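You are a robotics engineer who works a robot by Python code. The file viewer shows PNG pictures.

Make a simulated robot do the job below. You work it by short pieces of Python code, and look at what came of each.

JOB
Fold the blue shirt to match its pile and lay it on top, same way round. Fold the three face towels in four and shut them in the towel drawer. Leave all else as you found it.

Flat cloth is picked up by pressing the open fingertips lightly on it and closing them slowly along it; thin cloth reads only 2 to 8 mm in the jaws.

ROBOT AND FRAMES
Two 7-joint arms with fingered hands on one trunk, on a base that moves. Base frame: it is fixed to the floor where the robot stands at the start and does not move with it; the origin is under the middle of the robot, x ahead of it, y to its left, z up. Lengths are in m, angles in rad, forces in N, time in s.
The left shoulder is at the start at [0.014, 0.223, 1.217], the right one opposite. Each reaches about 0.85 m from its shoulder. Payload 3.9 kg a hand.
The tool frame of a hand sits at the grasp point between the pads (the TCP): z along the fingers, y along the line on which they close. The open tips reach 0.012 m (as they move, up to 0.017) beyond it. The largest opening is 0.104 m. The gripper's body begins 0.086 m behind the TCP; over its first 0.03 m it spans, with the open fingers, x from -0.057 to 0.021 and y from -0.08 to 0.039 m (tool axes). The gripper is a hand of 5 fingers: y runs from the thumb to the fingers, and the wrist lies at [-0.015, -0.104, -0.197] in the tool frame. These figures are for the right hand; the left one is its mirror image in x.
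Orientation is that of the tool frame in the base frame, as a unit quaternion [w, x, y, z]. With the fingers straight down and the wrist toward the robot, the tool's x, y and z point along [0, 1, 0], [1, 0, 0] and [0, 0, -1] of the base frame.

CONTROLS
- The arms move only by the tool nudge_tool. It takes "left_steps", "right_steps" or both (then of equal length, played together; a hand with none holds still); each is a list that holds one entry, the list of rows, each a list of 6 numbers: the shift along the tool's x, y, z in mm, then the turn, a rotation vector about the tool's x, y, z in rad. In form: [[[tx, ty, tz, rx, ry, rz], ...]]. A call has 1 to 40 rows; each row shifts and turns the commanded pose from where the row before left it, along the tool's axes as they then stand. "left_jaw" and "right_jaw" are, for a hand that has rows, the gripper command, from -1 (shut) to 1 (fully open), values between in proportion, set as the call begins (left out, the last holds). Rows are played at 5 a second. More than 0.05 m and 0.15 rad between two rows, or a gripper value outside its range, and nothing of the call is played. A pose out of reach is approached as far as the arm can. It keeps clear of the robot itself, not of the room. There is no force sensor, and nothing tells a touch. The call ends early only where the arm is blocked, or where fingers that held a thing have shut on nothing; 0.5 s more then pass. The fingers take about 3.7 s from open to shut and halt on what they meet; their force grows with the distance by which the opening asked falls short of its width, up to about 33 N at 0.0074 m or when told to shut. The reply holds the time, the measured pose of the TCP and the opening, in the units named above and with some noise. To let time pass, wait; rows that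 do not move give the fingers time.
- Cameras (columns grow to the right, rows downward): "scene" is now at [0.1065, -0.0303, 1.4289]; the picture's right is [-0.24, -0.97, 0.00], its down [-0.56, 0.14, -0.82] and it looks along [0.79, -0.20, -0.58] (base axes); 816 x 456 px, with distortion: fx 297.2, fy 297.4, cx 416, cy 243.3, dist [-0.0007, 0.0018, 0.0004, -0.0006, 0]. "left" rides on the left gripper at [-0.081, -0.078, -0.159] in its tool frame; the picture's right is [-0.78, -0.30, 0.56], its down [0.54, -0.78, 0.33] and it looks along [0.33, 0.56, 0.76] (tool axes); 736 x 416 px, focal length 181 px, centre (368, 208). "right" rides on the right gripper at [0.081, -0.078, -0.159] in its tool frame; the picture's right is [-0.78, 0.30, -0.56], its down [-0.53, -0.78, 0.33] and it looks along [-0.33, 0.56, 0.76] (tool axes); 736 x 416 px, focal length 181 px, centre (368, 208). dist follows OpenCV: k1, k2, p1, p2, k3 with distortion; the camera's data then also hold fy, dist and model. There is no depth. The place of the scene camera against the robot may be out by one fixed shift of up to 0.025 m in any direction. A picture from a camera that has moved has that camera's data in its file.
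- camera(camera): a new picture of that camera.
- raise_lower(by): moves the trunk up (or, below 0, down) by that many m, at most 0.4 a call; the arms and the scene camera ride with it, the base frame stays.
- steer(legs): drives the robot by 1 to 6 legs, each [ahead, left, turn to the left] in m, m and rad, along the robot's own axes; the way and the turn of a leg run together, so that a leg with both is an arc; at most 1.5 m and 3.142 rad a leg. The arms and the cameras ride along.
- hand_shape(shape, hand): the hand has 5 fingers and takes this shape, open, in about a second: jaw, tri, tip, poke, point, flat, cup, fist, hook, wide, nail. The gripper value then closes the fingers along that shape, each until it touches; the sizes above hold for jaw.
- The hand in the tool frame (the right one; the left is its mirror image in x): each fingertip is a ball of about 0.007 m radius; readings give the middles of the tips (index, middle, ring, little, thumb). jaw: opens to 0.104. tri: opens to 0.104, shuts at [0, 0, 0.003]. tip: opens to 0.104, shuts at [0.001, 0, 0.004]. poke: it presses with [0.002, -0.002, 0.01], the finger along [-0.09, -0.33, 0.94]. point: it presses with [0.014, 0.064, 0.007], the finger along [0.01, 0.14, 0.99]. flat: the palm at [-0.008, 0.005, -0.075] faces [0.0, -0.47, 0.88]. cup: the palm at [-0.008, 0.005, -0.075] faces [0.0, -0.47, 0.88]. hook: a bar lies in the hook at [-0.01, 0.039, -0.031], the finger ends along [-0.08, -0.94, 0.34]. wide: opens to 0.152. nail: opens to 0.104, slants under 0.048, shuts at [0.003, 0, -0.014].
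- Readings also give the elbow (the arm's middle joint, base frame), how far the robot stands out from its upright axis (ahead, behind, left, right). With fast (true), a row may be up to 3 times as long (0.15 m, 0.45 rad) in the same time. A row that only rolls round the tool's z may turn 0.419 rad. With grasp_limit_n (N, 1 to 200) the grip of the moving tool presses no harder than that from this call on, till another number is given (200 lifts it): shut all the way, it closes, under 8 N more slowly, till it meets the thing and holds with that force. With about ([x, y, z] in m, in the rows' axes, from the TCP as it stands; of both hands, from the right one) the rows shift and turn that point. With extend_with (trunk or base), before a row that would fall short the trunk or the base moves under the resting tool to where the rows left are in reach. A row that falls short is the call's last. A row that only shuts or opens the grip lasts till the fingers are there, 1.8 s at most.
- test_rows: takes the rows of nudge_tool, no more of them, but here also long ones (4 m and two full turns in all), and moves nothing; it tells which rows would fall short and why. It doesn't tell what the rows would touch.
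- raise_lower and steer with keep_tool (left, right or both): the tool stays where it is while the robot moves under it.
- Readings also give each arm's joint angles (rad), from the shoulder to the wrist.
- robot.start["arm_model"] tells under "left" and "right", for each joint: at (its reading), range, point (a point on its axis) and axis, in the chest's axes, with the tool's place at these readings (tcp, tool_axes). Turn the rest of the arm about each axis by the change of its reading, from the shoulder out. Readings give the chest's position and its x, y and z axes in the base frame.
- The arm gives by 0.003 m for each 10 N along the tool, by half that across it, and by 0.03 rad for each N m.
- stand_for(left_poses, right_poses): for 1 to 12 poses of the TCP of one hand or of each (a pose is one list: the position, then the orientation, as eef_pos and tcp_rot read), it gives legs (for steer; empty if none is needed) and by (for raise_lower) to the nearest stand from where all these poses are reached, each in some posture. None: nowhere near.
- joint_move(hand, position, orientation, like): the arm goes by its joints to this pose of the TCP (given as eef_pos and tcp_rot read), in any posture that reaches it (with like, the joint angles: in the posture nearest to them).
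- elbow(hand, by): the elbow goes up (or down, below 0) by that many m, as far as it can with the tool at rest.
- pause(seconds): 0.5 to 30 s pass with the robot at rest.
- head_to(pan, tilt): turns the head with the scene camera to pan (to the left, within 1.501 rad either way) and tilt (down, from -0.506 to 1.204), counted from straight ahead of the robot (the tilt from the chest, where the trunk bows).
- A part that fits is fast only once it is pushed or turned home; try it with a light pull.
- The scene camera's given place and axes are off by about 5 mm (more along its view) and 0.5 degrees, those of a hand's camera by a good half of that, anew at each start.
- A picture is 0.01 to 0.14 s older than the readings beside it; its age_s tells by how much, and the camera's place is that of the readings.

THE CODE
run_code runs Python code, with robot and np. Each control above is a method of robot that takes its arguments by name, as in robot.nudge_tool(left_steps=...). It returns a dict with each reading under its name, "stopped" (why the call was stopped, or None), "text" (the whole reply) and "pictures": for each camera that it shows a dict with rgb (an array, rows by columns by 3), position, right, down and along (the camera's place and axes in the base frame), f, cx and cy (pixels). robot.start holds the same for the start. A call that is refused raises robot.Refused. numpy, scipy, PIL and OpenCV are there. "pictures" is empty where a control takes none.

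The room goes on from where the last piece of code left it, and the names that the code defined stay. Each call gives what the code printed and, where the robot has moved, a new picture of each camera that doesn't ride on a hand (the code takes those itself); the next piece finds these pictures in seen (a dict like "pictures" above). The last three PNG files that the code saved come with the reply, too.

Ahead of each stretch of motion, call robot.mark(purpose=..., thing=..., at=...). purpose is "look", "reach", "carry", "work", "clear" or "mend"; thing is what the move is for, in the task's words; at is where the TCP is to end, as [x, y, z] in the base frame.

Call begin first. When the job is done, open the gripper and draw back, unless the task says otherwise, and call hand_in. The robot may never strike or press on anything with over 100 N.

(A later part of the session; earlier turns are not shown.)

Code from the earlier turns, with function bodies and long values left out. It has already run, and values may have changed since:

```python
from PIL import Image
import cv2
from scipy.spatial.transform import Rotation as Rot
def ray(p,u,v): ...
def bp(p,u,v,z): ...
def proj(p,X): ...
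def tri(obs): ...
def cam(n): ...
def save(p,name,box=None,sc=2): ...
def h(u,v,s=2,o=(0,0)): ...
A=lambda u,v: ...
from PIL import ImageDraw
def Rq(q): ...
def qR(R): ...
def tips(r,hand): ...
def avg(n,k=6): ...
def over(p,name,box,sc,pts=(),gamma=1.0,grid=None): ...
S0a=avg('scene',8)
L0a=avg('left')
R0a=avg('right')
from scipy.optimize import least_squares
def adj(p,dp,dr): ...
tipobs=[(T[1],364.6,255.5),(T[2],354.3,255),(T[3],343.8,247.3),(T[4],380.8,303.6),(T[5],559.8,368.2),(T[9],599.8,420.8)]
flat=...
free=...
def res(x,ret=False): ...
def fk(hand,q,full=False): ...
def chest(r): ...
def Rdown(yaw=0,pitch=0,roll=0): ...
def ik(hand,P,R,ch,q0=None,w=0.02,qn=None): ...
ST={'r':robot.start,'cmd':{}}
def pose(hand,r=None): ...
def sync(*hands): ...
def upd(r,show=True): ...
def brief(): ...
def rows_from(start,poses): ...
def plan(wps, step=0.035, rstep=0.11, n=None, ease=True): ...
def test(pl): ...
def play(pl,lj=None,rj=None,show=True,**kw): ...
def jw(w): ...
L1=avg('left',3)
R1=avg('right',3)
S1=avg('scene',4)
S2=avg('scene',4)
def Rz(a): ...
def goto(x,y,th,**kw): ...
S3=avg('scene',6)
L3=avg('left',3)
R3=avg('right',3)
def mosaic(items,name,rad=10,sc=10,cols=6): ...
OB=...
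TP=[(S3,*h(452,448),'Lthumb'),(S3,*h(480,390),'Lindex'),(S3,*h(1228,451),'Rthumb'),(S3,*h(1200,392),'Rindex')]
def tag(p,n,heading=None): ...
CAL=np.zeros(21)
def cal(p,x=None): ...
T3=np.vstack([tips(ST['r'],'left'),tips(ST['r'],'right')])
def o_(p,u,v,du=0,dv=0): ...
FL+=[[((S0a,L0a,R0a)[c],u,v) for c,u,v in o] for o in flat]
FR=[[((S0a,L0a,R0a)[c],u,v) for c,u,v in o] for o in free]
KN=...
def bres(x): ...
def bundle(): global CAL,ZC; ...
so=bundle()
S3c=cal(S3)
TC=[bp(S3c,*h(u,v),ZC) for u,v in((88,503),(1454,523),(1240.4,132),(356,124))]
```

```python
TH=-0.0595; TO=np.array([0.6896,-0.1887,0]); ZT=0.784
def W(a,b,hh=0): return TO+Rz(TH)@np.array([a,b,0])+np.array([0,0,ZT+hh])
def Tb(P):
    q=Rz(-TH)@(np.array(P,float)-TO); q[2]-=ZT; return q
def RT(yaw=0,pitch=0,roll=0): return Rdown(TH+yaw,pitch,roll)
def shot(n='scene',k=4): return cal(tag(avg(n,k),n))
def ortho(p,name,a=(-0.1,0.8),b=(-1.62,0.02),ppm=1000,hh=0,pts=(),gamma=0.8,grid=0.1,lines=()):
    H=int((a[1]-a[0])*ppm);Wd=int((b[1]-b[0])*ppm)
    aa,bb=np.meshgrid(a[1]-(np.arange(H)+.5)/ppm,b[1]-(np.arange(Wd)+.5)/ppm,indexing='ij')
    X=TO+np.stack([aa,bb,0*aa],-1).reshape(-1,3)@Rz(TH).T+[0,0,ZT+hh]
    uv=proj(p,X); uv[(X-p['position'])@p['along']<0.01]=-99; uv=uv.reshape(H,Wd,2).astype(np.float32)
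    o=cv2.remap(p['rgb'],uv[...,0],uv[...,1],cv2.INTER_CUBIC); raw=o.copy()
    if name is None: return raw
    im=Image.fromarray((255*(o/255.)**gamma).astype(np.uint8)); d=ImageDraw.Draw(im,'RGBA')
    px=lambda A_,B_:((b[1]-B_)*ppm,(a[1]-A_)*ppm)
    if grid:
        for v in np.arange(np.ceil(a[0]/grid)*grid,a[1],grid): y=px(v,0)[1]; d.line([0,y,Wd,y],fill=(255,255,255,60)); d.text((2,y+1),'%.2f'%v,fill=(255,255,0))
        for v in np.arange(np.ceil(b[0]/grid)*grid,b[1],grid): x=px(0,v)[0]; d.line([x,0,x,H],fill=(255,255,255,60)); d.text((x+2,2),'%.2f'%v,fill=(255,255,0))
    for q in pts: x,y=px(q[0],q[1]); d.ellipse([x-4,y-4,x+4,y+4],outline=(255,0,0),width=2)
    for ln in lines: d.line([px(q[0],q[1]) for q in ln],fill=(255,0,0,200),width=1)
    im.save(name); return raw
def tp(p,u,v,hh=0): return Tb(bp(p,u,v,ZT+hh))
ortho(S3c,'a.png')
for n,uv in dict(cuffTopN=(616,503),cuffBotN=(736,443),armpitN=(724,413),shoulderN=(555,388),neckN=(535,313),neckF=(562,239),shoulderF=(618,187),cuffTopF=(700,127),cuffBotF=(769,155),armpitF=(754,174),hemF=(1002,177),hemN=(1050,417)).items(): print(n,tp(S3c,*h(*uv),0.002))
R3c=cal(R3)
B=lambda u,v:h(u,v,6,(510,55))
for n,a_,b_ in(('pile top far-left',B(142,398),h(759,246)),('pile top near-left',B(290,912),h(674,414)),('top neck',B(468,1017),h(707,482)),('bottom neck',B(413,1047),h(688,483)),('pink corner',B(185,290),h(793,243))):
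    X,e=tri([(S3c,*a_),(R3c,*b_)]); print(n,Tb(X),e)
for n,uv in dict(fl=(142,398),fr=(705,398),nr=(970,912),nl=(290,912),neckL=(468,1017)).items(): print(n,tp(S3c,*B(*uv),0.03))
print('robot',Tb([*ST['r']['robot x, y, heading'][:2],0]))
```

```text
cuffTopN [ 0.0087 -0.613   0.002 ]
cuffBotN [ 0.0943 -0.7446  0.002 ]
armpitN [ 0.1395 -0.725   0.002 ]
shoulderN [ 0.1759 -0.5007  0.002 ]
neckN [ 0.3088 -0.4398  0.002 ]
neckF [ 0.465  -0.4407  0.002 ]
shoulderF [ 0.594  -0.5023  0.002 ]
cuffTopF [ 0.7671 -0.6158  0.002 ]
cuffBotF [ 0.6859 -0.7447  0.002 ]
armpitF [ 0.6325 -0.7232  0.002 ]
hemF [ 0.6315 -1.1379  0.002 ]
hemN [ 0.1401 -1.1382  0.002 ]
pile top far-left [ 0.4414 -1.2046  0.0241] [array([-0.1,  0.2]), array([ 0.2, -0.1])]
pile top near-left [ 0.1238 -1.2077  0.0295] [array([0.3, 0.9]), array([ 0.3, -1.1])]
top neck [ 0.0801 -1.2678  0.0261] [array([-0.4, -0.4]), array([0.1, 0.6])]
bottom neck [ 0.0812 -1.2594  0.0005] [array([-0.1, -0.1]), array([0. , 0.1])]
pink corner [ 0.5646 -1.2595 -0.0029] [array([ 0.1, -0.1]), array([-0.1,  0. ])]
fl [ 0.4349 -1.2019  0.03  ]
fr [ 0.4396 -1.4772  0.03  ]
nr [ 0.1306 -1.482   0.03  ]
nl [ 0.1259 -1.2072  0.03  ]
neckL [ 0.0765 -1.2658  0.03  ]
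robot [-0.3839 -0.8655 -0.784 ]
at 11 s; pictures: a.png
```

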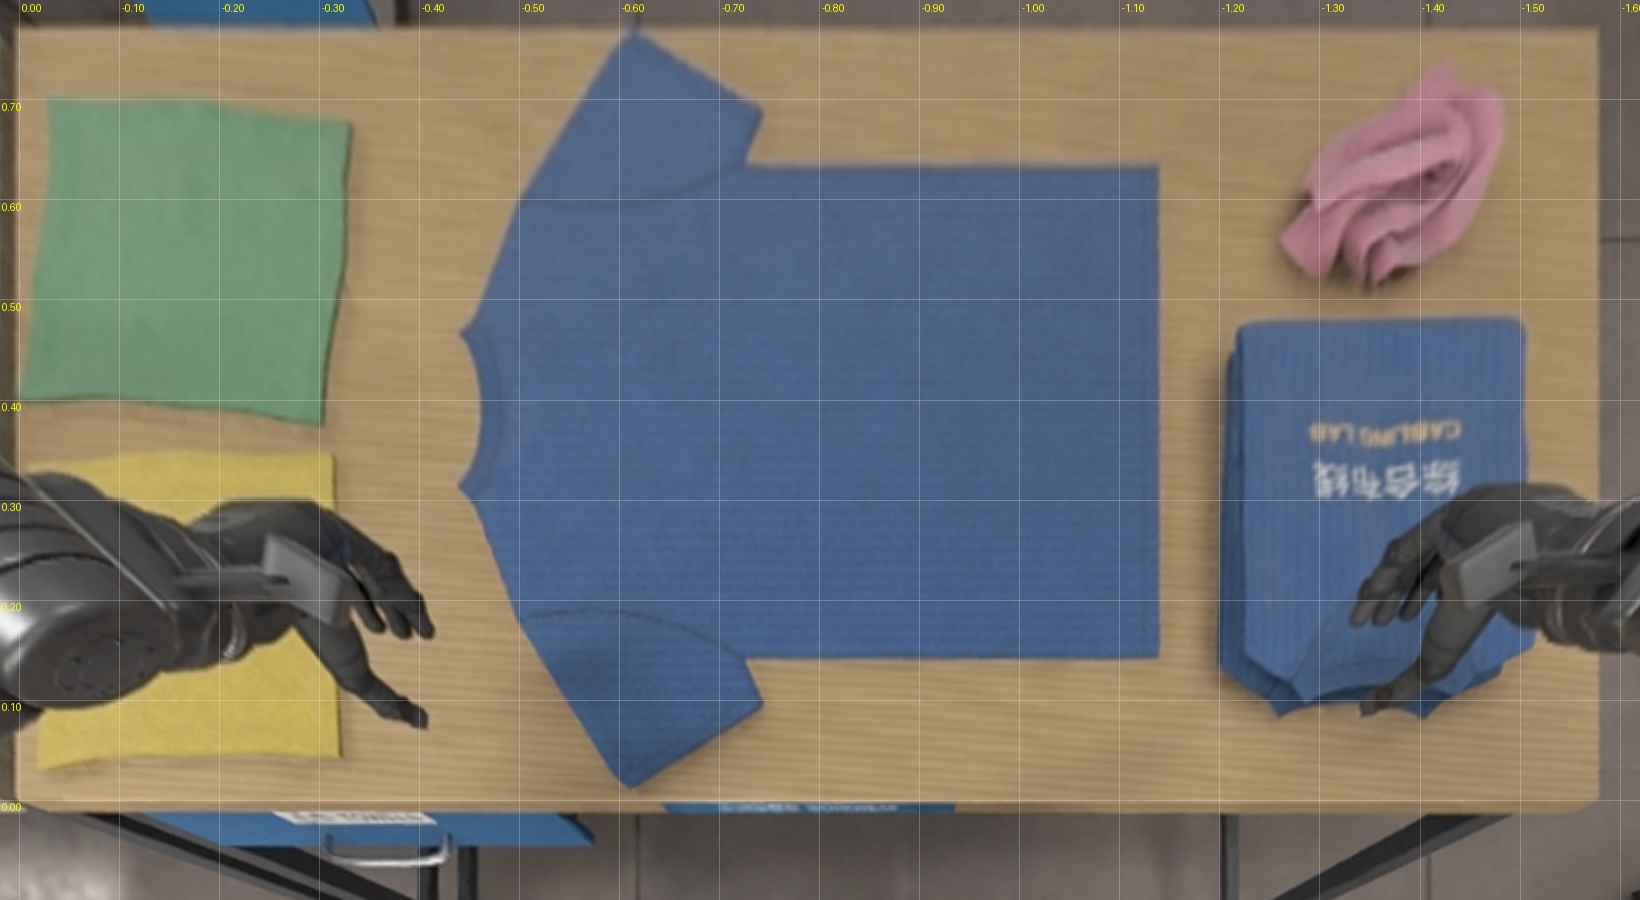

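```python
def tst(wps,**k):
    pl=plan(wps,**k); 
    r=robot.test_rows(**{hd+'_steps':[rows_from(ST['cmd'][hd],p_)] for hd,p_ in pl.items()}); print(len(next(iter(pl.values()))),' | '.join(l for l in r['text'].split('\n') if 'fingertips at' not in l)); return pl
bl,br=-0.628,-1.10
wl=[(W(0.06,bl,0.05),RT()),(W(0.06,bl,0.01),RT()),(W(-0.09,bl,0.03),RT()),(W(0.07,bl,0.15),RT()),(W(0.23,bl,0.03),RT(0,0.3))]
wr=[(W(0.175,br,0.05),RT()),(W(0.175,br,0.01),RT()),(W(0.025,br,0.03),RT()),(W(0.07,br,0.06),RT()),(W(0.12,br,0.03),RT(0,0.3))]
tst({'left':wl,'right':wr},step=0.045)
print(RT(0,0.3))
ch=chest(ST['r'])
for hd,w in(('left',wl),('right',wr)):
    q=[0.3,0.7,0,1.8,0.5,-1,0.3]
    for P_,R_ in w:
        q,e1,e2=ik(hd,P_,R_,ch,q0=q,qn=[0.6,0.9,0,1.3,0,-0.5,0]); print(hd,q,round(e1,4),round(e2,3),(ch[1]@fk(hd,q,True)[2][3]+ch[0]))
```

```text
20 left hand would fall short: row 9, 10, 11 (row 9: joint 5 at its end (1 is at the shoulder); short by 0.049 m and 0.0 rad; another posture of the arm reaches the last pose; with extend_with the robot looks for a place from which the rows are in reach) | right hand would fall short: row 5, 6, 7, 8, 9, 10, 11, 12, 13, 14, 15, 16, 17, 18, 19, 20 (row 5: joint 1, 2 at its end (1 is at the shoulder); short by 0.035 m and 0.0 rad; another posture of the arm reaches the last pose; with extend_with the robot looks for a place from which the rows are in reach)
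[[ 0.0595  0.9536 -0.295 ]
 [ 0.9982 -0.0568  0.0176]
 [ 0.     -0.2955 -0.9553]]
left [ 0.1841  0.4659 -0.2824  1.9854  0.2691 -1.3832  0.4152] 0.0 0.0 [ 0.3545 -0.6691  0.9286]
left [ 0.1321  0.434  -0.2848  1.9002  0.2249 -1.264   0.3921] 0.0 0.0 [ 0.3395 -0.678   0.9211]
left [-0.3515  0.5358 -0.1735  2.3753  0.1318 -1.2819  0.4986] 0.0 0.0 [ 0.2039 -0.64    0.9443]
left [ 0.4044  0.5052 -0.2753  2.0943  0.3997 -1.6711  0.4549] 0.0 0.0 [ 0.4139 -0.6601  0.9561]
left [ 0.8726  0.1181 -0.1851  0.842   0.1996 -1.3383  0.0453] 0.0 0.0 [ 0.5398 -0.7847  1.0187]
right [ 0.4687  0.3311 -0.2707  1.5593  0.2651 -1.2901  0.2767] 0.0 0.0 [ 0.408  -1.3619  0.9468]
right [ 0.4306  0.3053 -0.2682  1.4748  0.2371 -1.1783  0.2587] 0.0 0.0 [ 0.3989 -1.3534  0.9388]
right [ 0.0214  0.4905 -0.2455  2.0755  0.226  -1.3274  0.4567] 0.0 0.0 [ 0.2733 -1.4044  0.9272]
right [ 0.1979  0.4728 -0.2627  1.9883  0.2808 -1.4059  0.4269] 0.0 0.0 [ 0.3247 -1.4013  0.9328]
right [ 0.4953  0.3297 -0.2801  1.5275  0.3515 -1.5723  0.2637] 0.0 0.0 [ 0.4152 -1.3616  0.9508]
at 11 s; pictures: scene
```

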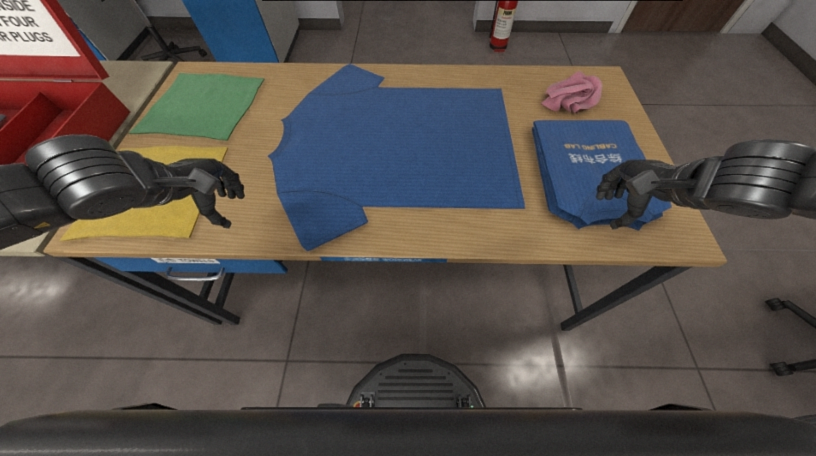

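```python
def body_pts(hand,q,ch):
    P,R,pts,axs=fk(hand,q,True); sg=1 if hand=='right' else -1
    loc=np.array([[0,0,0.01],[0.081*sg,-0.078,-0.159],[-0.05*sg,0.05,-0.03],[0,-0.05,0],[0,0.05,0]])
    X=np.vstack([P+loc@R.T,pts[5],pts[3]]); return X@ch[1].T+ch[0]
def jpath(hand,q1):
    q0=np.array(ST['r'][hand+'_joint angles']); ch=chest(ST['r'])
    for t in np.linspace(0,1,11):
        X=np.array([Tb(x) for x in body_pts(hand,q0+(q1-q0)*t,ch)]); print(round(t,1),'tcp',X[0],'minhand',X[:5,2].min().round(3),'wrist',X[5],'elbow',X[6])
PL=(W(0.062,bl,0.12),RT());PR=(W(0.17,br,0.12),RT())
qL=ik('left',*PL,ch,q0=[0.3,0.7,0,1.8,0.5,-1,0.3],qn=[0.6,1.1,0,1.3,0,-0.5,0])[0];qR_=ik('right',*PR,ch,q0=[0.3,0.7,0,1.8,0.5,-1,0.3],qn=[0.6,1.1,0,1.3,0,-0.5,0])[0]
print(qL,qR_);jpath('left',qL);jpath('right',qR_)
```

```text
[ 0.3451  0.5796 -0.3423  2.0906  0.4024 -1.5586  0.5291] [ 0.5701  0.4241 -0.3311  1.6884  0.3638 -1.4631  0.3651]
0.0 tcp [ 0.0118 -0.5201  0.1572] minhand 0.157 wrist [-0.0932 -0.5058  0.3642] elbow [-0.3224 -0.3175  0.4261]
0.1 tcp [ 0.0198 -0.642   0.1885] minhand 0.189 wrist [-0.0786 -0.5296  0.3667] elbow [-0.2945 -0.3234  0.4183]
0.2 tcp [ 0.0248 -0.738   0.2582] minhand 0.218 wrist [-0.0668 -0.5541  0.3673] elbow [-0.2692 -0.3317  0.404 ]
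0.3 tcp [ 0.0398 -0.788   0.3474] minhand 0.274 wrist [-0.0577 -0.5777  0.3665] elbow [-0.2477 -0.3424  0.3838]
0.4 tcp [ 0.0721 -0.7861  0.4267] minhand 0.347 wrist [-0.0511 -0.5988  0.3649] elbow [-0.2312 -0.3552  0.3588]
0.5 tcp [ 0.1183 -0.7427  0.4668] minhand 0.362 wrist [-0.0464 -0.6158  0.3626] elbow [-0.2204 -0.3699  0.33  ]
0.6 tcp [ 0.1639 -0.6806  0.4511] minhand 0.306 wrist [-0.043  -0.6277  0.3592] elbow [-0.2162 -0.3865  0.2987]
0.7 tcp [ 0.19   -0.6259  0.383 ] minhand 0.269 wrist [-0.0407 -0.6336  0.354 ] elbow [-0.2188 -0.4046  0.2663]
0.8 tcp [ 0.182  -0.5974  0.2839] minhand 0.258 wrist [-0.0393 -0.633   0.346 ] elbow [-0.2283 -0.4243  0.234 ]
0.9 tcp [ 0.1365 -0.6006  0.1842] minhand 0.177 wrist [-0.0395 -0.626   0.3341] elbow [-0.2446 -0.4452  0.2034]
1.0 tcp [ 0.062 -0.628  0.11 ] minhand 0.11 wrist [-0.0424 -0.613   0.3173] elbow [-0.2672 -0.4672  0.1756]
0.0 tcp [ 0.02   -1.2192  0.1592] minhand 0.159 wrist [-0.0845 -1.2359  0.3662] elbow [-0.2876 -1.3918  0.5285]
0.1 tcp [ 0.0368 -1.2604  0.1654] minhand 0.165 wrist [-0.0835 -1.2609  0.3644] elbow [-0.3167 -1.4069  0.4917]
0.2 tcp [ 0.0475 -1.2932  0.1639] minhand 0.164 wrist [-0.0818 -1.28    0.3567] elbow [-0.3375 -1.4143  0.4486]
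0.3 tcp [ 0.0555 -1.315   0.1548] minhand 0.155 wrist [-0.0774 -1.2916  0.3442] elbow [-0.3486 -1.4138  0.4019]
0.4 tcp [ 0.0639 -1.3236  0.14  ] minhand 0.14 wrist [-0.0686 -1.2946  0.3289] elbow [-0.3495 -1.4056  0.3541]
0.5 tcp [ 0.0751 -1.318   0.1224] minhand 0.122 wrist [-0.0546 -1.2883  0.3131] elbow [-0.3402 -1.3897  0.3082]
0.6 tcp [ 0.0901 -1.2979  0.1055] minhand 0.105 wrist [-0.0353 -1.2722  0.2996] elbow [-0.3215 -1.3666  0.2669]
0.7 tcp [ 0.1088 -1.2642  0.093 ] minhand 0.093 wrist [-0.0116 -1.2462  0.2911] elbow [-0.2948 -1.3367  0.2326]
0.8 tcp [ 0.13   -1.2184  0.0882] minhand 0.088 wrist [ 0.0149 -1.2108  0.2901] elbow [-0.2624 -1.3009  0.2073]
0.9 tcp [ 0.1513 -1.1627  0.0935] minhand 0.093 wrist [ 0.0416 -1.1666  0.2985] elbow [-0.2265 -1.26    0.1924]
1.0 tcp [ 0.17 -1.1   0.11] minhand 0.11 wrist [ 0.0655 -1.1149  0.3172] elbow [-0.1901 -1.2149  0.1885]
at 11 s; pictures: none, as the robot has not moved
```

```python
def jm(hand,P,R,like=None):
    a=dict(hand=hand,position=[float(v) for v in P],orientation=qR(R))
    if like is not None:a['like']=[float(v) for v in like]
    r=robot.joint_move(**a); upd(r,False); ST['cmd'][hand]=(np.array(P),R)
    if r['stopped']: print(r['text']); sync(hand)
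    brief(); return r
def mark(pu,th,P): robot.mark(purpose=pu,thing=th,at=[float(v) for v in P])
mark('reach','blue shirt',PL[0]); jm('left',*PL,qL)
mark('reach','blue shirt',PR[0]); jm('right',*PR,qR_)
S4=shot();L4=shot('left');R4=shot('right')
save(L4,'l.png');save(R4,'r.png')
wl=[(W(0.06,bl,0.01),RT()),(W(-0.09,bl,0.03),RT()),(W(0.07,bl,0.15),RT()),(W(0.23,bl,0.03),RT(0,0.3))]
wr=[(W(0.175,br,0.01),RT()),(W(0.025,br,0.03),RT()),(W(0.07,br,0.06),RT()),(W(0.12,br,0.03),RT(0,0.3))]
pl=tst({'left':wl,'right':wr},step=0.03)
```

```text
t 16.2 stopped None base [0.2549, -1.0299, -0.045] chest [0.2298, -1.0327, 1.2174] out [0.51, 0.35, 0.47, 0.61]
  left [0.7139, -0.8188, 0.9039] w 0.0497 err [-0.2  0.5 -0.1] q [0.337, 0.586, -0.332, 2.094, 0.408, -1.553, 0.524] el [0.393, -0.64, 0.961]
  right [0.6379, -1.4111, 0.9507] w 0.0499 err [ 0.4 -1.5 -0.9] q [-0.497, 1.936, 0.066, 2.183, 0.834, -0.625, 1.25] el [0.321, -1.565, 1.311]
t 20.5 stopped None base [0.2549, -1.0299, -0.045] chest [0.2307, -1.0316, 1.217] out [0.62, 0.35, 0.48, 0.42]
  left [0.7147, -0.8185, 0.9037] w 0.0497 err [ 0.6  0.8 -0.3] q [0.339, 0.586, -0.332, 2.094, 0.408, -1.557, 0.524] el [0.394, -0.64, 0.961]
  right [0.7936, -1.2974, 0.9035] w 0.0499 err [-0.3 -0.5 -0.5] q [0.569, 0.419, -0.332, 1.7, 0.351, -1.475, 0.37] el [0.428, -1.391, 0.97]
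24 every row is in reach
at 21 s; pictures: scene, l.png, r.png
```

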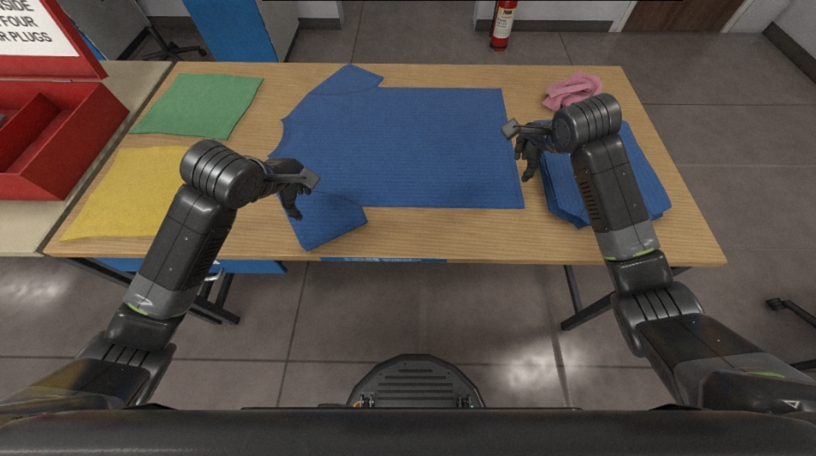

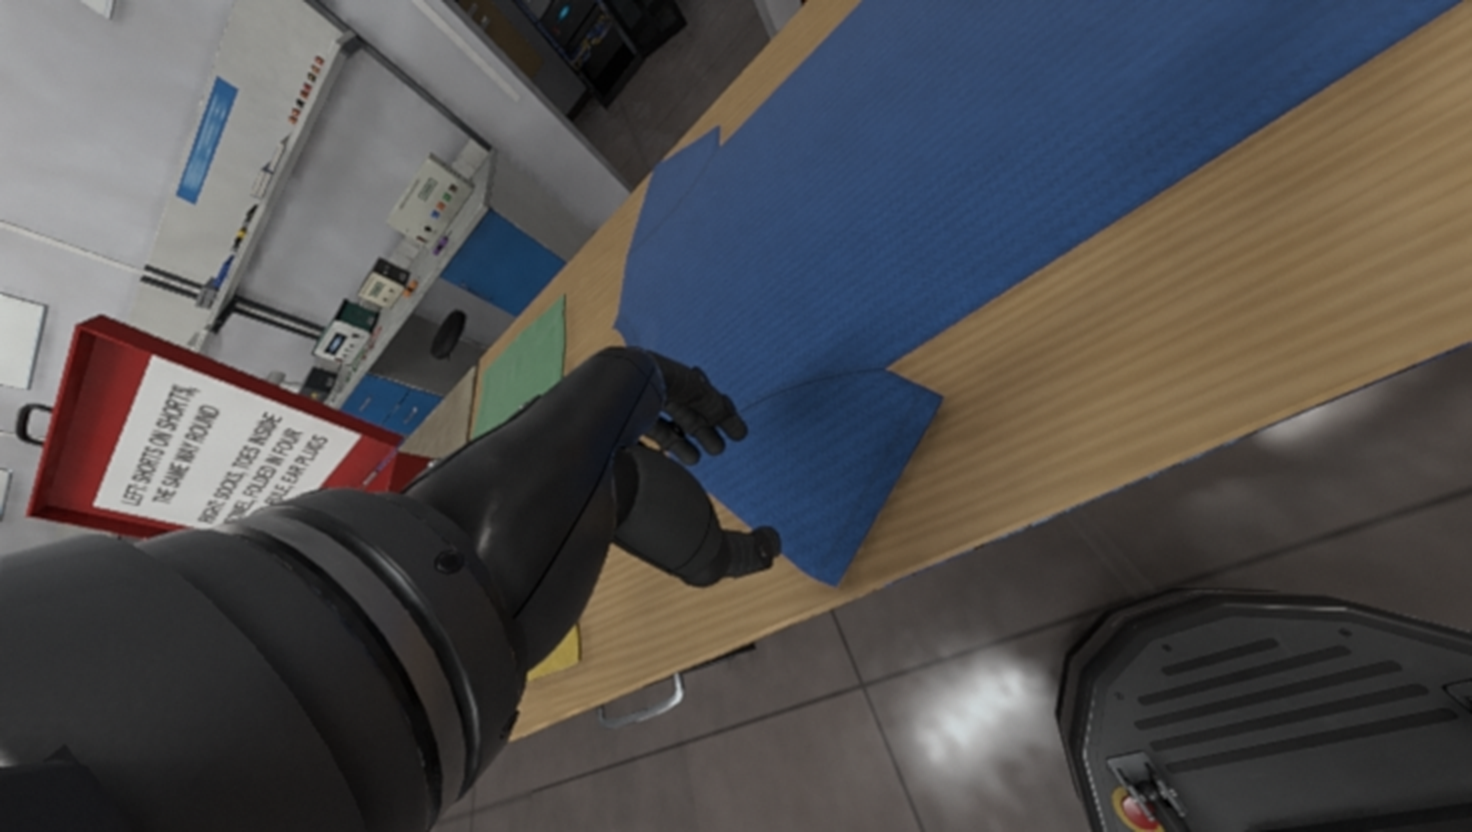

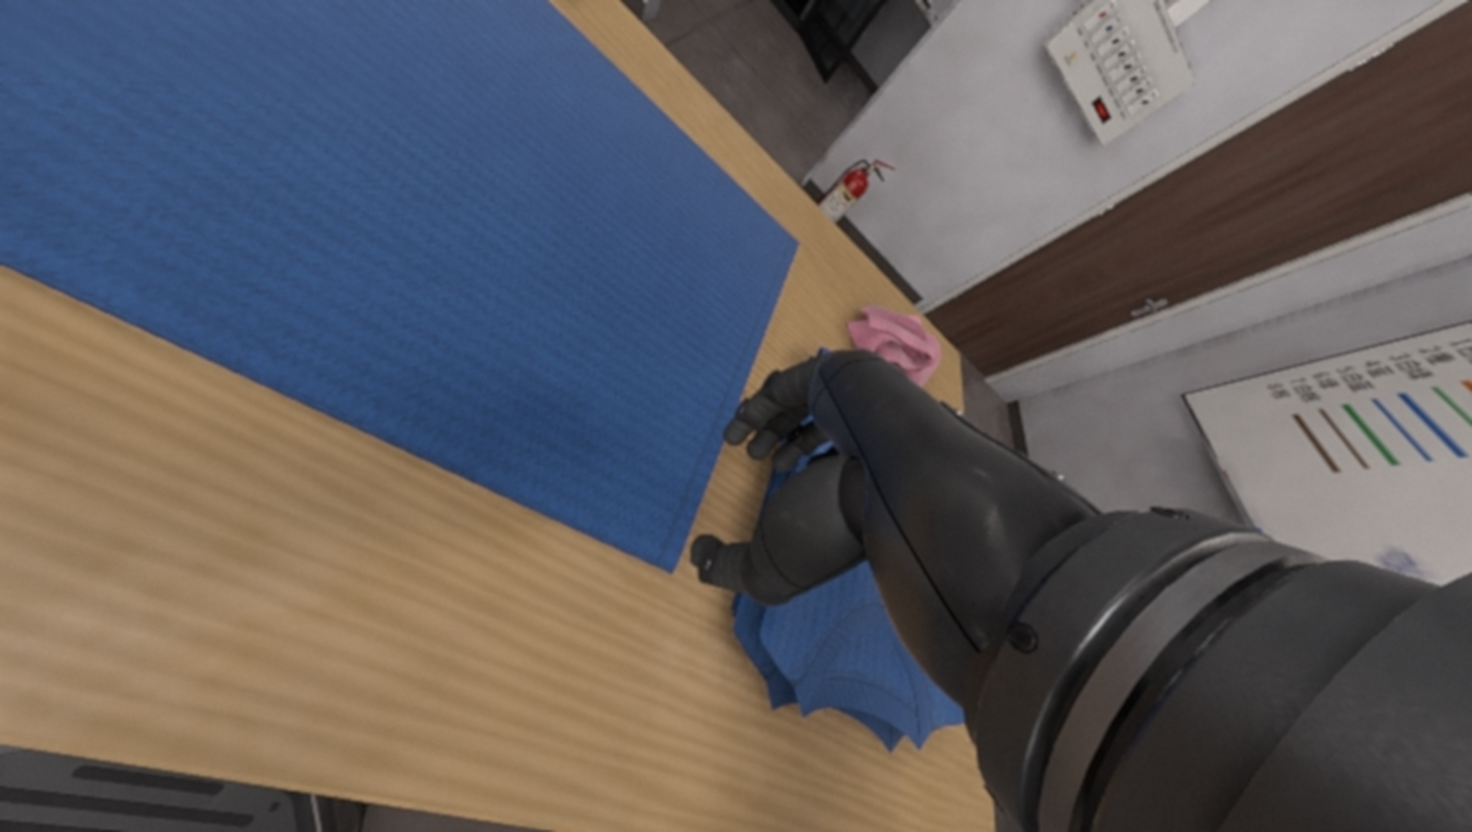

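```python
print(tp(R4,*h(672,573),0.001),tp(R4,*h(800,243),0.001),tp(L4,*h(837,588),0.001),tp(L4,*h(943,398),0.001))
def st():
    r=ST['r']
    for hd in('left','right'):
        P,R=pose(hd); e=(P-ST['cmd'][hd][0])*1000
        tz=[round(float(Tb(x)[2])*1000,1) for x in tips(r,hd)]
        print(hd,'T',Tb(P),'err',np.round(Rz(-TH)@e,1),'rot',np.round(Rot.from_matrix(R@ST['cmd'][hd][1].T).as_rotvec(),3),'w',r[hd+'_width'],'tips h',tz)
def mv(left=None,right=None,lj=None,rj=None,step=0.035,rstep=0.11,n=None,ease=True,show=True,**kw):
    w={}
    if left is not None:w['left']=left
    if right is not None:w['right']=right
    r=play(plan(w,step,rstep,n,ease),lj=None if lj is None else jw(lj),rj=None if rj is None else jw(rj),show=False,**kw)
    if show: print('t',r['time_s']); st()
    return r
mark('reach','blue shirt',W(0.058,bl,0.012))
mv([(W(0.058,bl,0.015),RT())],[(W(0.174,br,0.015),RT())],lj=0.046,rj=0.046,step=0.03)
mv([(W(0.058,bl,0.011),RT())],[(W(0.174,br,0.011),RT())],n=1)
L5=shot('left');R5=shot('right')
save(L5,'l.png',(280,140,520,340),4);save(R5,'r.png',(216,140,456,340),4)
```

```text
[ 0.1409 -1.1377  0.001 ] [ 0.6286 -1.1394  0.001 ] [ 0.0099 -0.6116  0.001 ] [ 0.0943 -0.7436  0.001 ]
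t 22.7
left T [ 0.0576 -0.6276  0.0148] err [-0.4  0.4 -0.2] rot [ 0.003 -0.     0.   ] w 0.0468 tips h [10.7, 11.7, 15.4, 26.8, 12.2]
right T [ 0.174  -1.0998  0.0149] err [ 0.   0.2 -0.1] rot [-0.001 -0.001 -0.006] w 0.046 tips h [11.3, 10.5, 14.7, 26.8, 11.5]
t 23.3
left T [ 0.058  -0.6277  0.0119] err [0.  0.3 0.9] rot [ 0.003 -0.     0.   ] w 0.0468 tips h [7.8, 8.8, 12.5, 23.9, 9.3]
right T [ 0.1735 -1.0998  0.0111] err [-0.5  0.2  0.1] rot [-0.003  0.    -0.006] w 0.046 tips h [7.5, 6.6, 10.9, 23.0, 7.7]
at 23 s; pictures: scene, l.png, r.png
```

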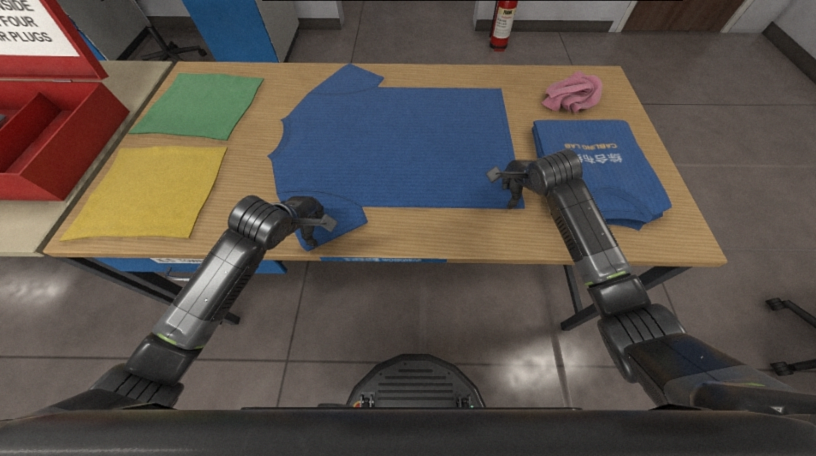

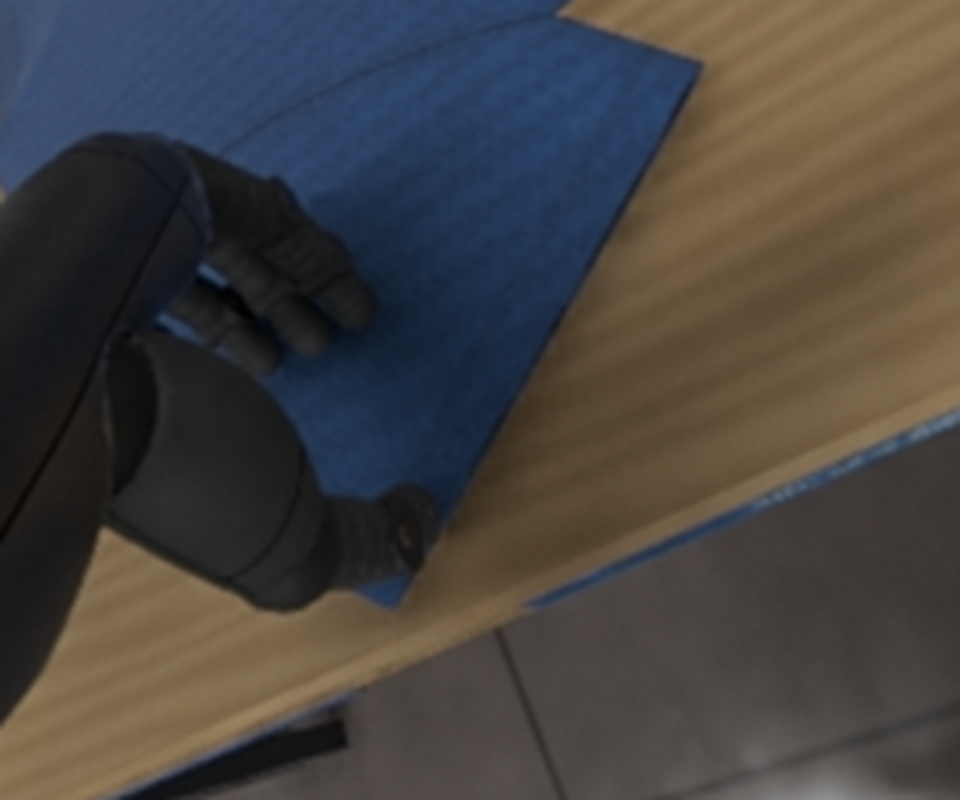

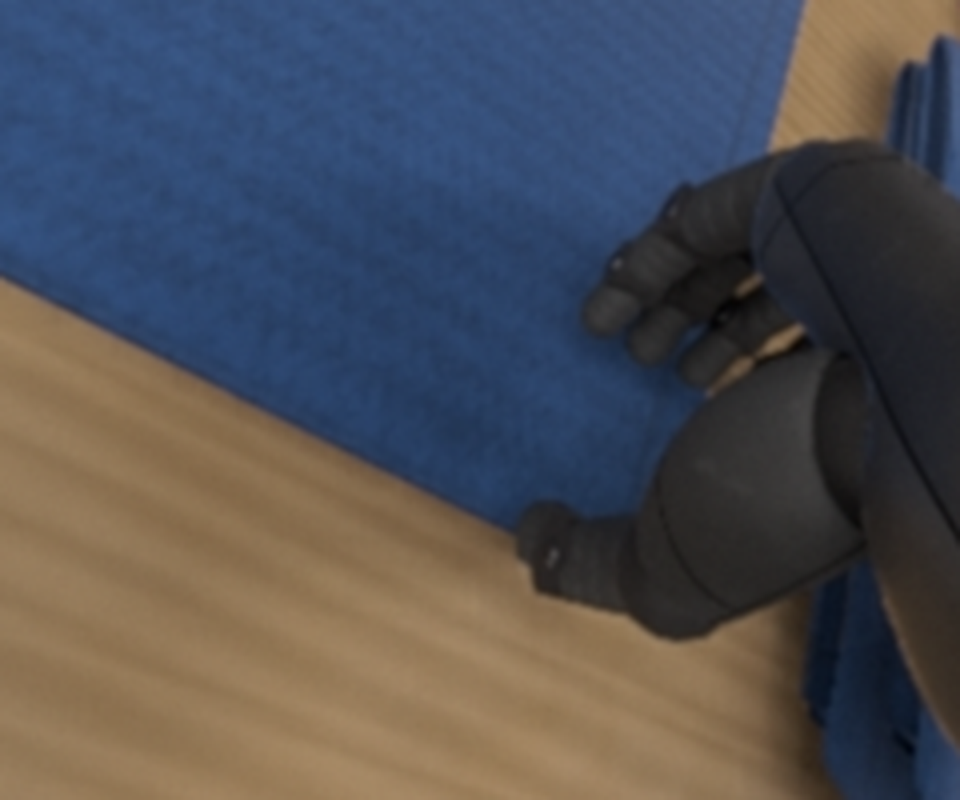

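```python
mv([(W(0.058,bl,0.008),RT())],[(W(0.174,br,0.008),RT())],n=1)
print(ST['r']['left_fingertips'],ST['r']['right_fingertips'])
```

```text
t 23.8
left T [ 0.0579 -0.6276  0.0095] err [-0.1  0.4  1.5] rot [ 0.003 -0.     0.   ] w 0.0468 tips h [5.4, 6.6, 10.1, 21.5, 6.9]
right T [ 0.1738 -1.1005  0.0094] err [-0.2 -0.5  1.4] rot [-0.    -0.003 -0.006] w 0.046 tips h [5.9, 5.0, 9.2, 21.3, 5.9]
[[-0.0062, 0.0307, 0.0041], [0.0112, 0.031, 0.0029], [0.0265, 0.0306, -0.0005], [0.0432, 0.033, -0.0119], [0.0001, -0.0308, 0.0026]] [[0.0056, 0.0297, 0.0036], [-0.0108, 0.0291, 0.0045], [-0.0271, 0.0302, 0.0003], [-0.043, 0.0331, -0.0118], [0.0003, -0.0308, 0.0034]]
at 24 s; pictures: scene
```

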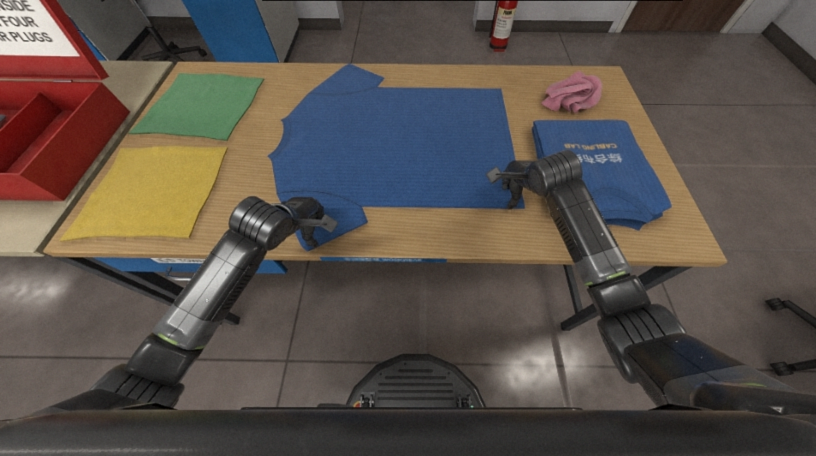

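```python
mv([(W(0.058,bl,0.006),RT())],[(W(0.174,br,0.006),RT())],n=1)
print(ST['r']['left_fingertips'],ST['r']['right_fingertips'])
```

```text
t 24.5
left T [ 0.0583 -0.6275  0.0095] err [0.3 0.5 3.5] rot [ 0.003 -0.003 -0.001] w 0.0463 tips h [5.5, 5.4, 10.2, 21.6, 6.8]
right T [ 0.1739 -1.1004  0.0092] err [-0.1 -0.4  3.2] rot [-0.003 -0.008 -0.006] w 0.0455 tips h [5.8, 5.0, 9.2, 21.4, 5.5]
[[-0.0062, 0.0307, 0.0041], [0.0111, 0.0297, 0.0042], [0.0265, 0.0306, -0.0005], [0.0432, 0.033, -0.0119], [0.0001, -0.0308, 0.0026]] [[0.0056, 0.0297, 0.0036], [-0.0108, 0.0291, 0.0045], [-0.0271, 0.0302, 0.0003], [-0.043, 0.0331, -0.0118], [0.0003, -0.0308, 0.0034]]
at 25 s; pictures: scene
```

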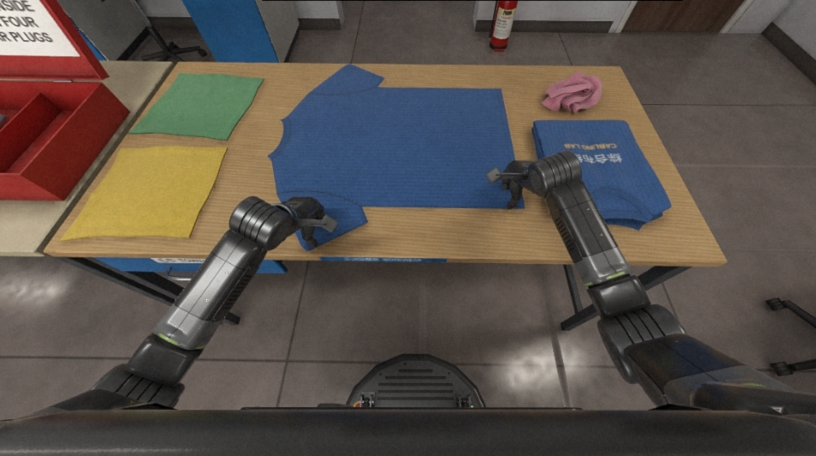

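```python
mark('work','blue shirt',W(0.058,bl,0.0075))
mv([(W(0.058,bl,0.0075),RT())],[(W(0.174,br,0.0075),RT())],n=9,ease=False,lj=0,rj=0)
print(ST['r']['left_fingertips'],ST['r']['right_fingertips'])
def hands(l=True,r_=True,g=0.6):
    ims=[]
    if l: ims.append(over(shot('left',3),None,(290,130,490,330),4,[],g))
    if r_: ims.append(over(shot('right',3),None,(246,130,446,330),4,[],g))
    M=Image.new('RGB',(800*len(ims),800))
    for i,im in enumerate(ims): M.paste(im,(800*i,0))
    M.save('h.png')
hands()
```

```text
t 28.7
left T [ 0.0581 -0.6281  0.0102] err [ 0.1 -0.1  2.7] rot [ 0.004 -0.002 -0.001] w 0.0 tips h [6.5, 5.7, 9.2, 22.3, 7.6]
right T [ 0.1739 -1.1008  0.0101] err [-0.1 -0.8  2.6] rot [-0.002 -0.004 -0.006] w 0.0 tips h [4.6, 6.2, 9.9, 22.4, 6.7]
[[-0.0062, 0.0045, 0.0037], [0.0116, 0.0019, 0.0046], [0.0265, 0.0002, 0.0011], [0.0426, 0.0012, -0.0119], [0.0009, -0.0069, 0.0026]] [[0.0072, 0.0051, 0.0055], [-0.0111, 0.0055, 0.0039], [-0.0274, -0.0001, 0.0002], [-0.0432, 0.002, -0.0122], [-0.0002, -0.009, 0.0034]]
at 29 s; pictures: scene, h.png
```

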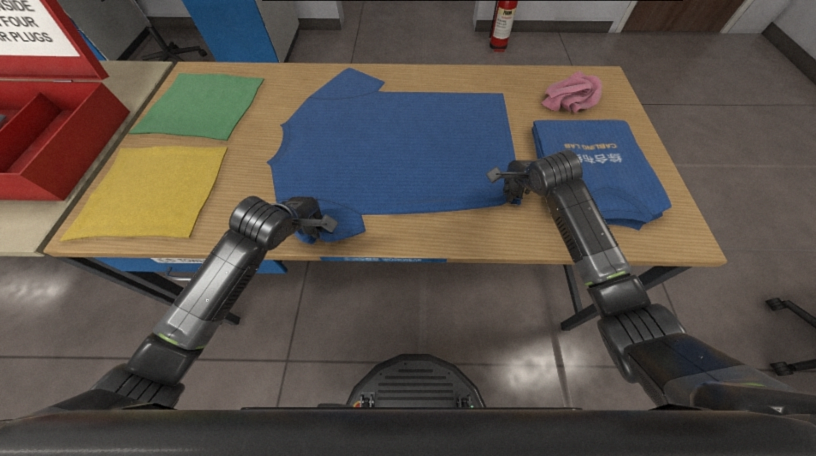

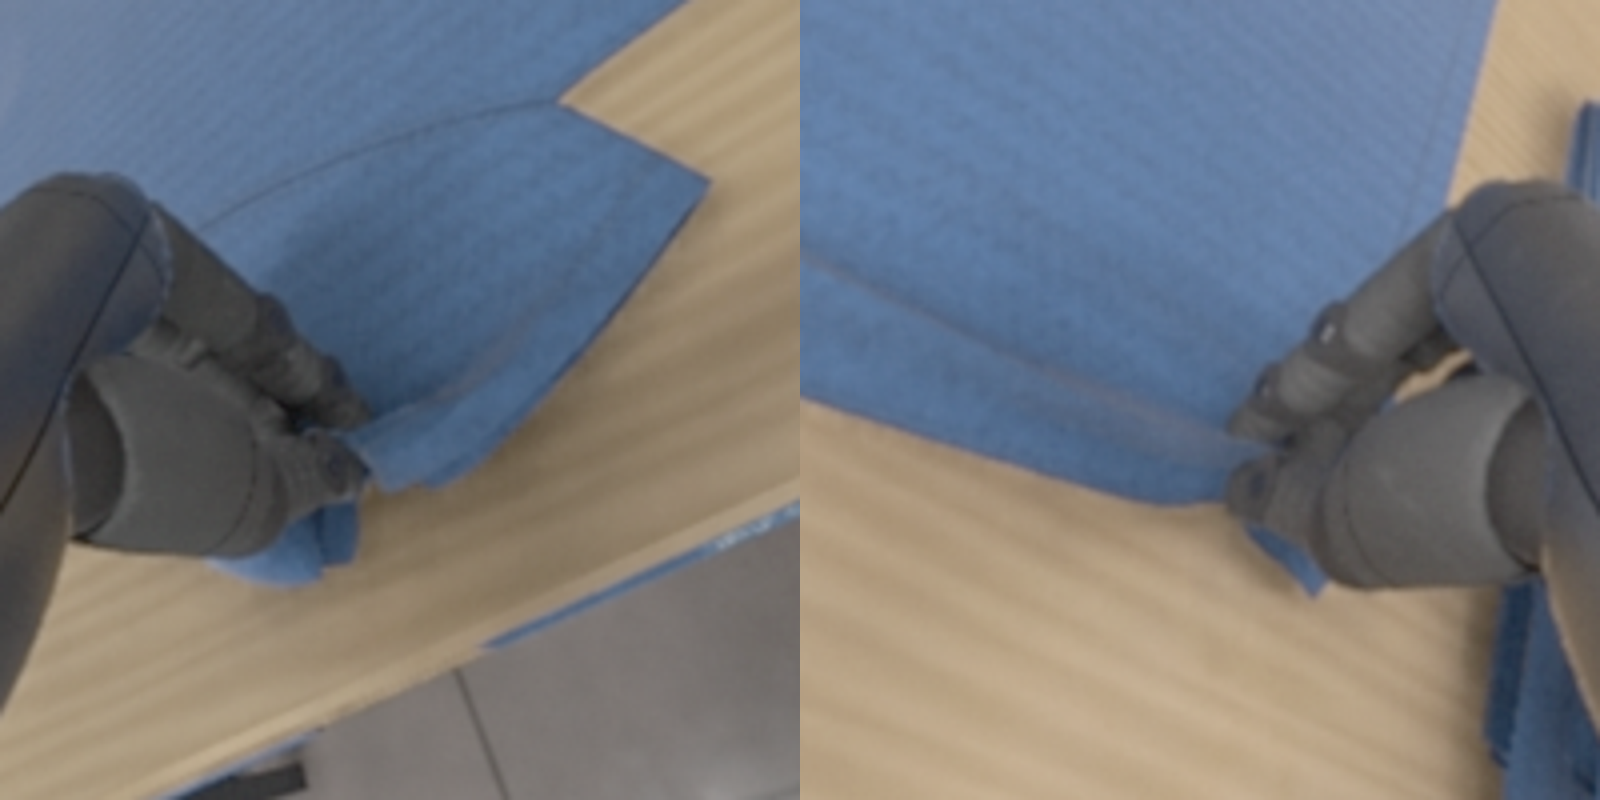

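```python
mark('work','blue shirt',W(-0.095,bl,0.025))
mv([(W(0.045,bl,0.022),RT()),(W(-0.097,bl,0.025),RT())],[(W(0.161,br,0.022),RT()),(W(0.019,br,0.025),RT())],step=0.018)
S=shot(); ortho(S,'a.png',a=(-0.2,0.8),b=(-1.3,-0.3)); hands()
```

```text
t 32.2
left T [-0.0971 -0.628   0.0258] err [-0.1  0.   0.8] rot [ 0.003 -0.     0.   ] w 0.0 tips h [22.1, 21.2, 24.8, 37.8, 22.8]
right T [ 0.0191 -1.1003  0.0254] err [ 0.1 -0.3  0.4] rot [-0.001  0.001  0.003] w 0.0 tips h [20.7, 20.3, 25.2, 37.7, 22.0]
at 32 s; pictures: scene, a.png, h.png
```

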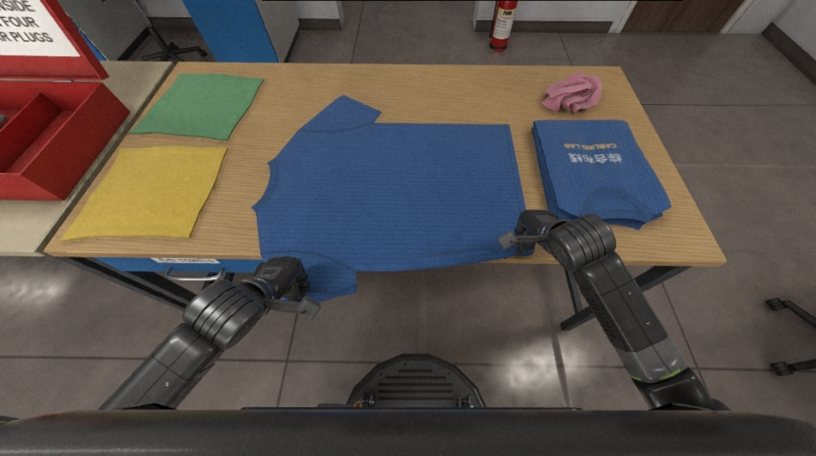

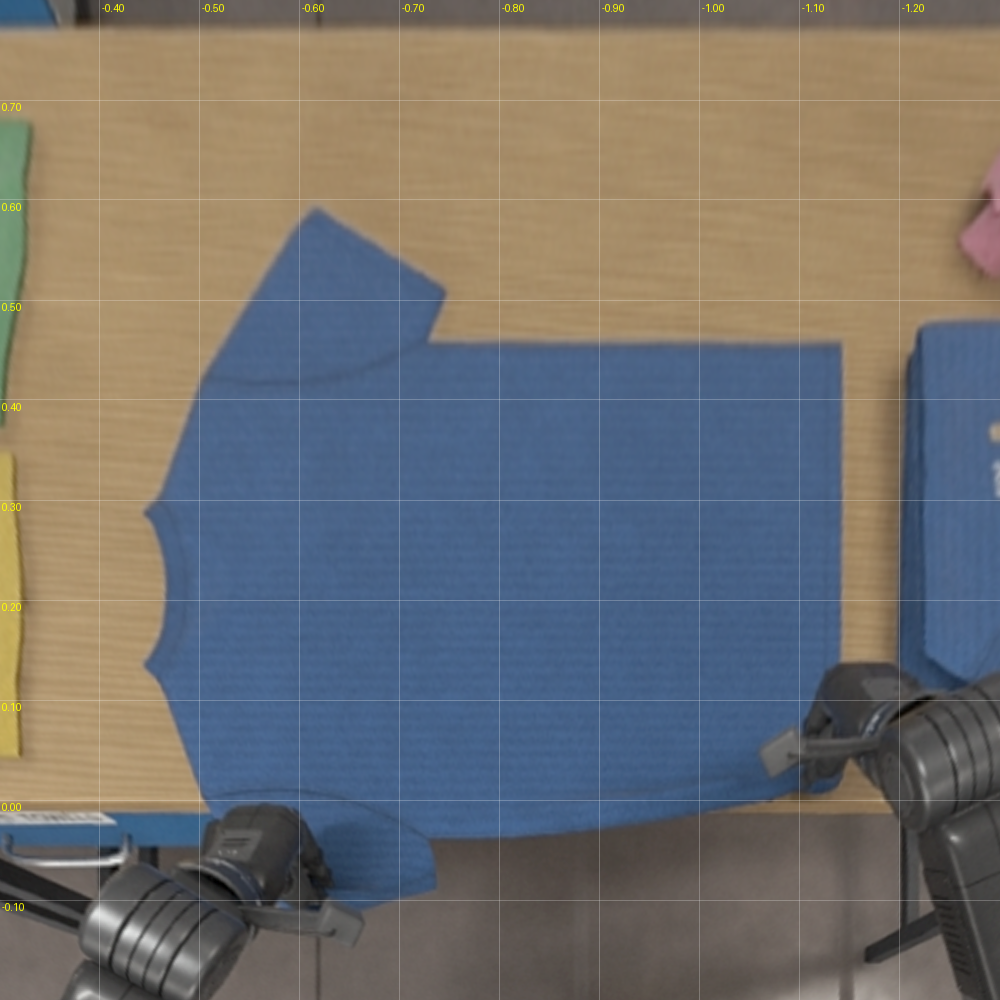

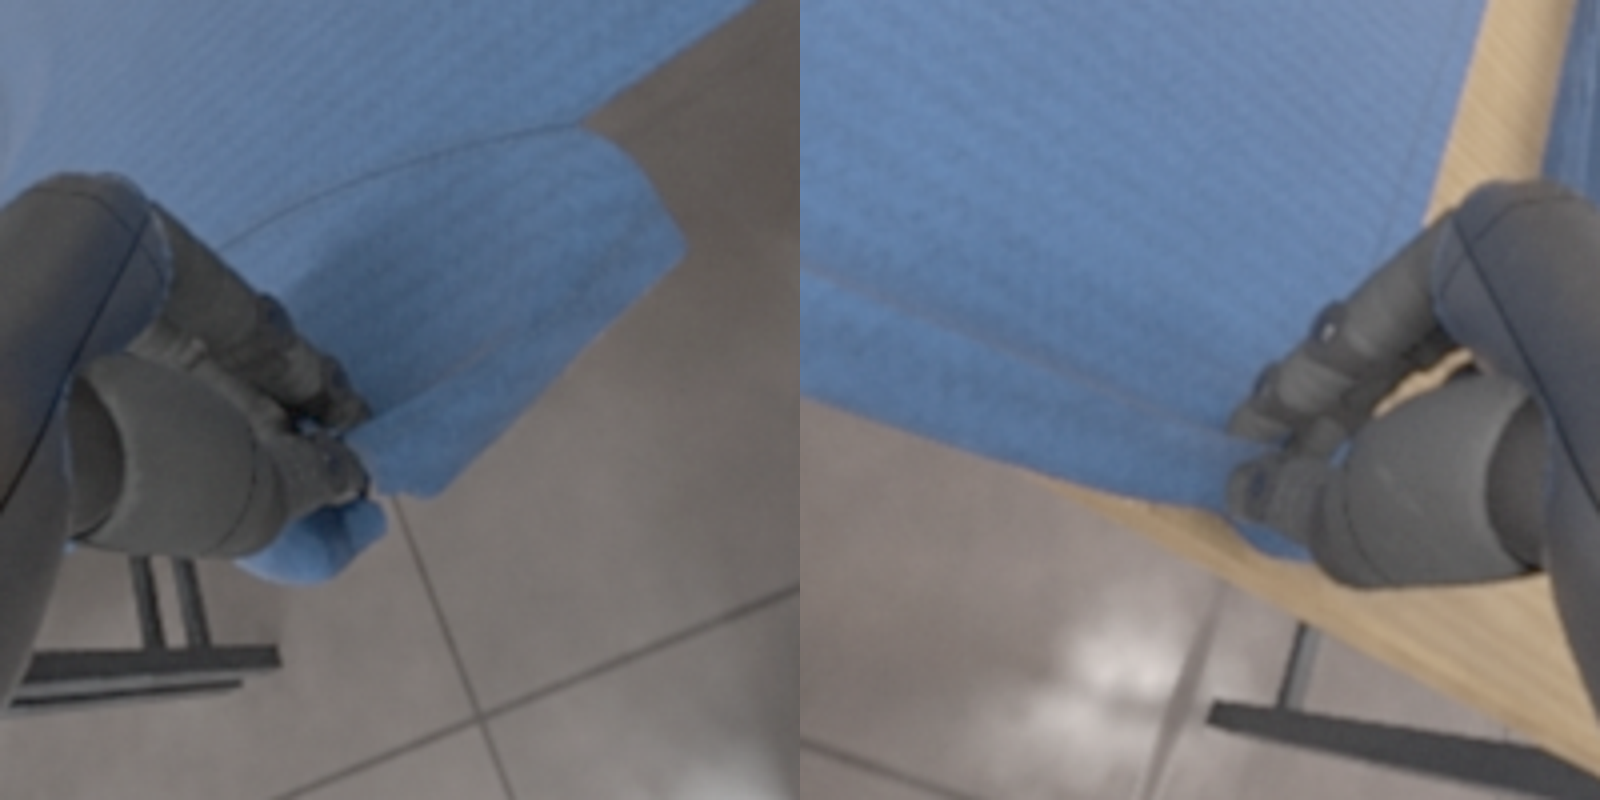

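```python
def arc(af,r0,r1,b,h0,h1,hmax,n=6,R=lambda t:RT(),sg=1):
    out=[]
    for t in np.linspace(0,1,n+1)[1:]:
        r=r0+(r1-r0)*t; base=h0+(h1-h0)*t
        out.append((W(af-sg*r*np.cos(np.pi*t),b,base+(hmax-(h0+h1)/2)*np.sin(np.pi*t)),R(t)))
    return out
wl=arc(0.0725,0.1695,0.150,bl,0.025,0.024,0.145,8,lambda t:RT(0,0.33*t))
wr=arc(0.0725,0.0535,0.042,br,0.025,0.022,0.05,8,lambda t:RT(0,0.45*t))
pl=tst({'left':wl,'right':wr},step=0.028)
```

```text
18 every row is in reach
at 32 s; pictures: scene
```

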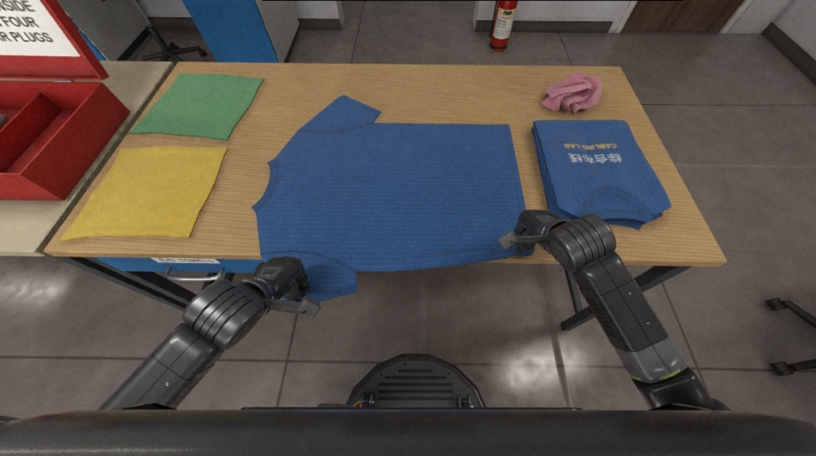

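```python
mark('work','blue shirt',wl[-1][0])
play(pl,show=False); st()
S=shot(); ortho(S,'a.png',a=(-0.2,0.7),b=(-1.3,-0.3)); 
L=shot('left');R=shot('right'); over(L,'l.png',(200,0,736,416),2.5,[],0.6); over(R,'r.png',(0,0,536,416),2.5,[],0.6)
```

```text
left T [ 0.2225 -0.6284  0.024 ] err [-0.  -0.4  0. ] rot [ 0.003 -0.005  0.   ] w 0.0 tips h [17.2, 18.5, 23.0, 35.0, 23.1]
right T [ 0.114  -1.0999  0.0218] err [-0.5  0.1 -0.2] rot [-0.001 -0.001  0.   ] w 0.0 tips h [15.4, 15.6, 21.7, 31.9, 22.6]
at 38 s; pictures: scene, a.png, l.png, r.png
```

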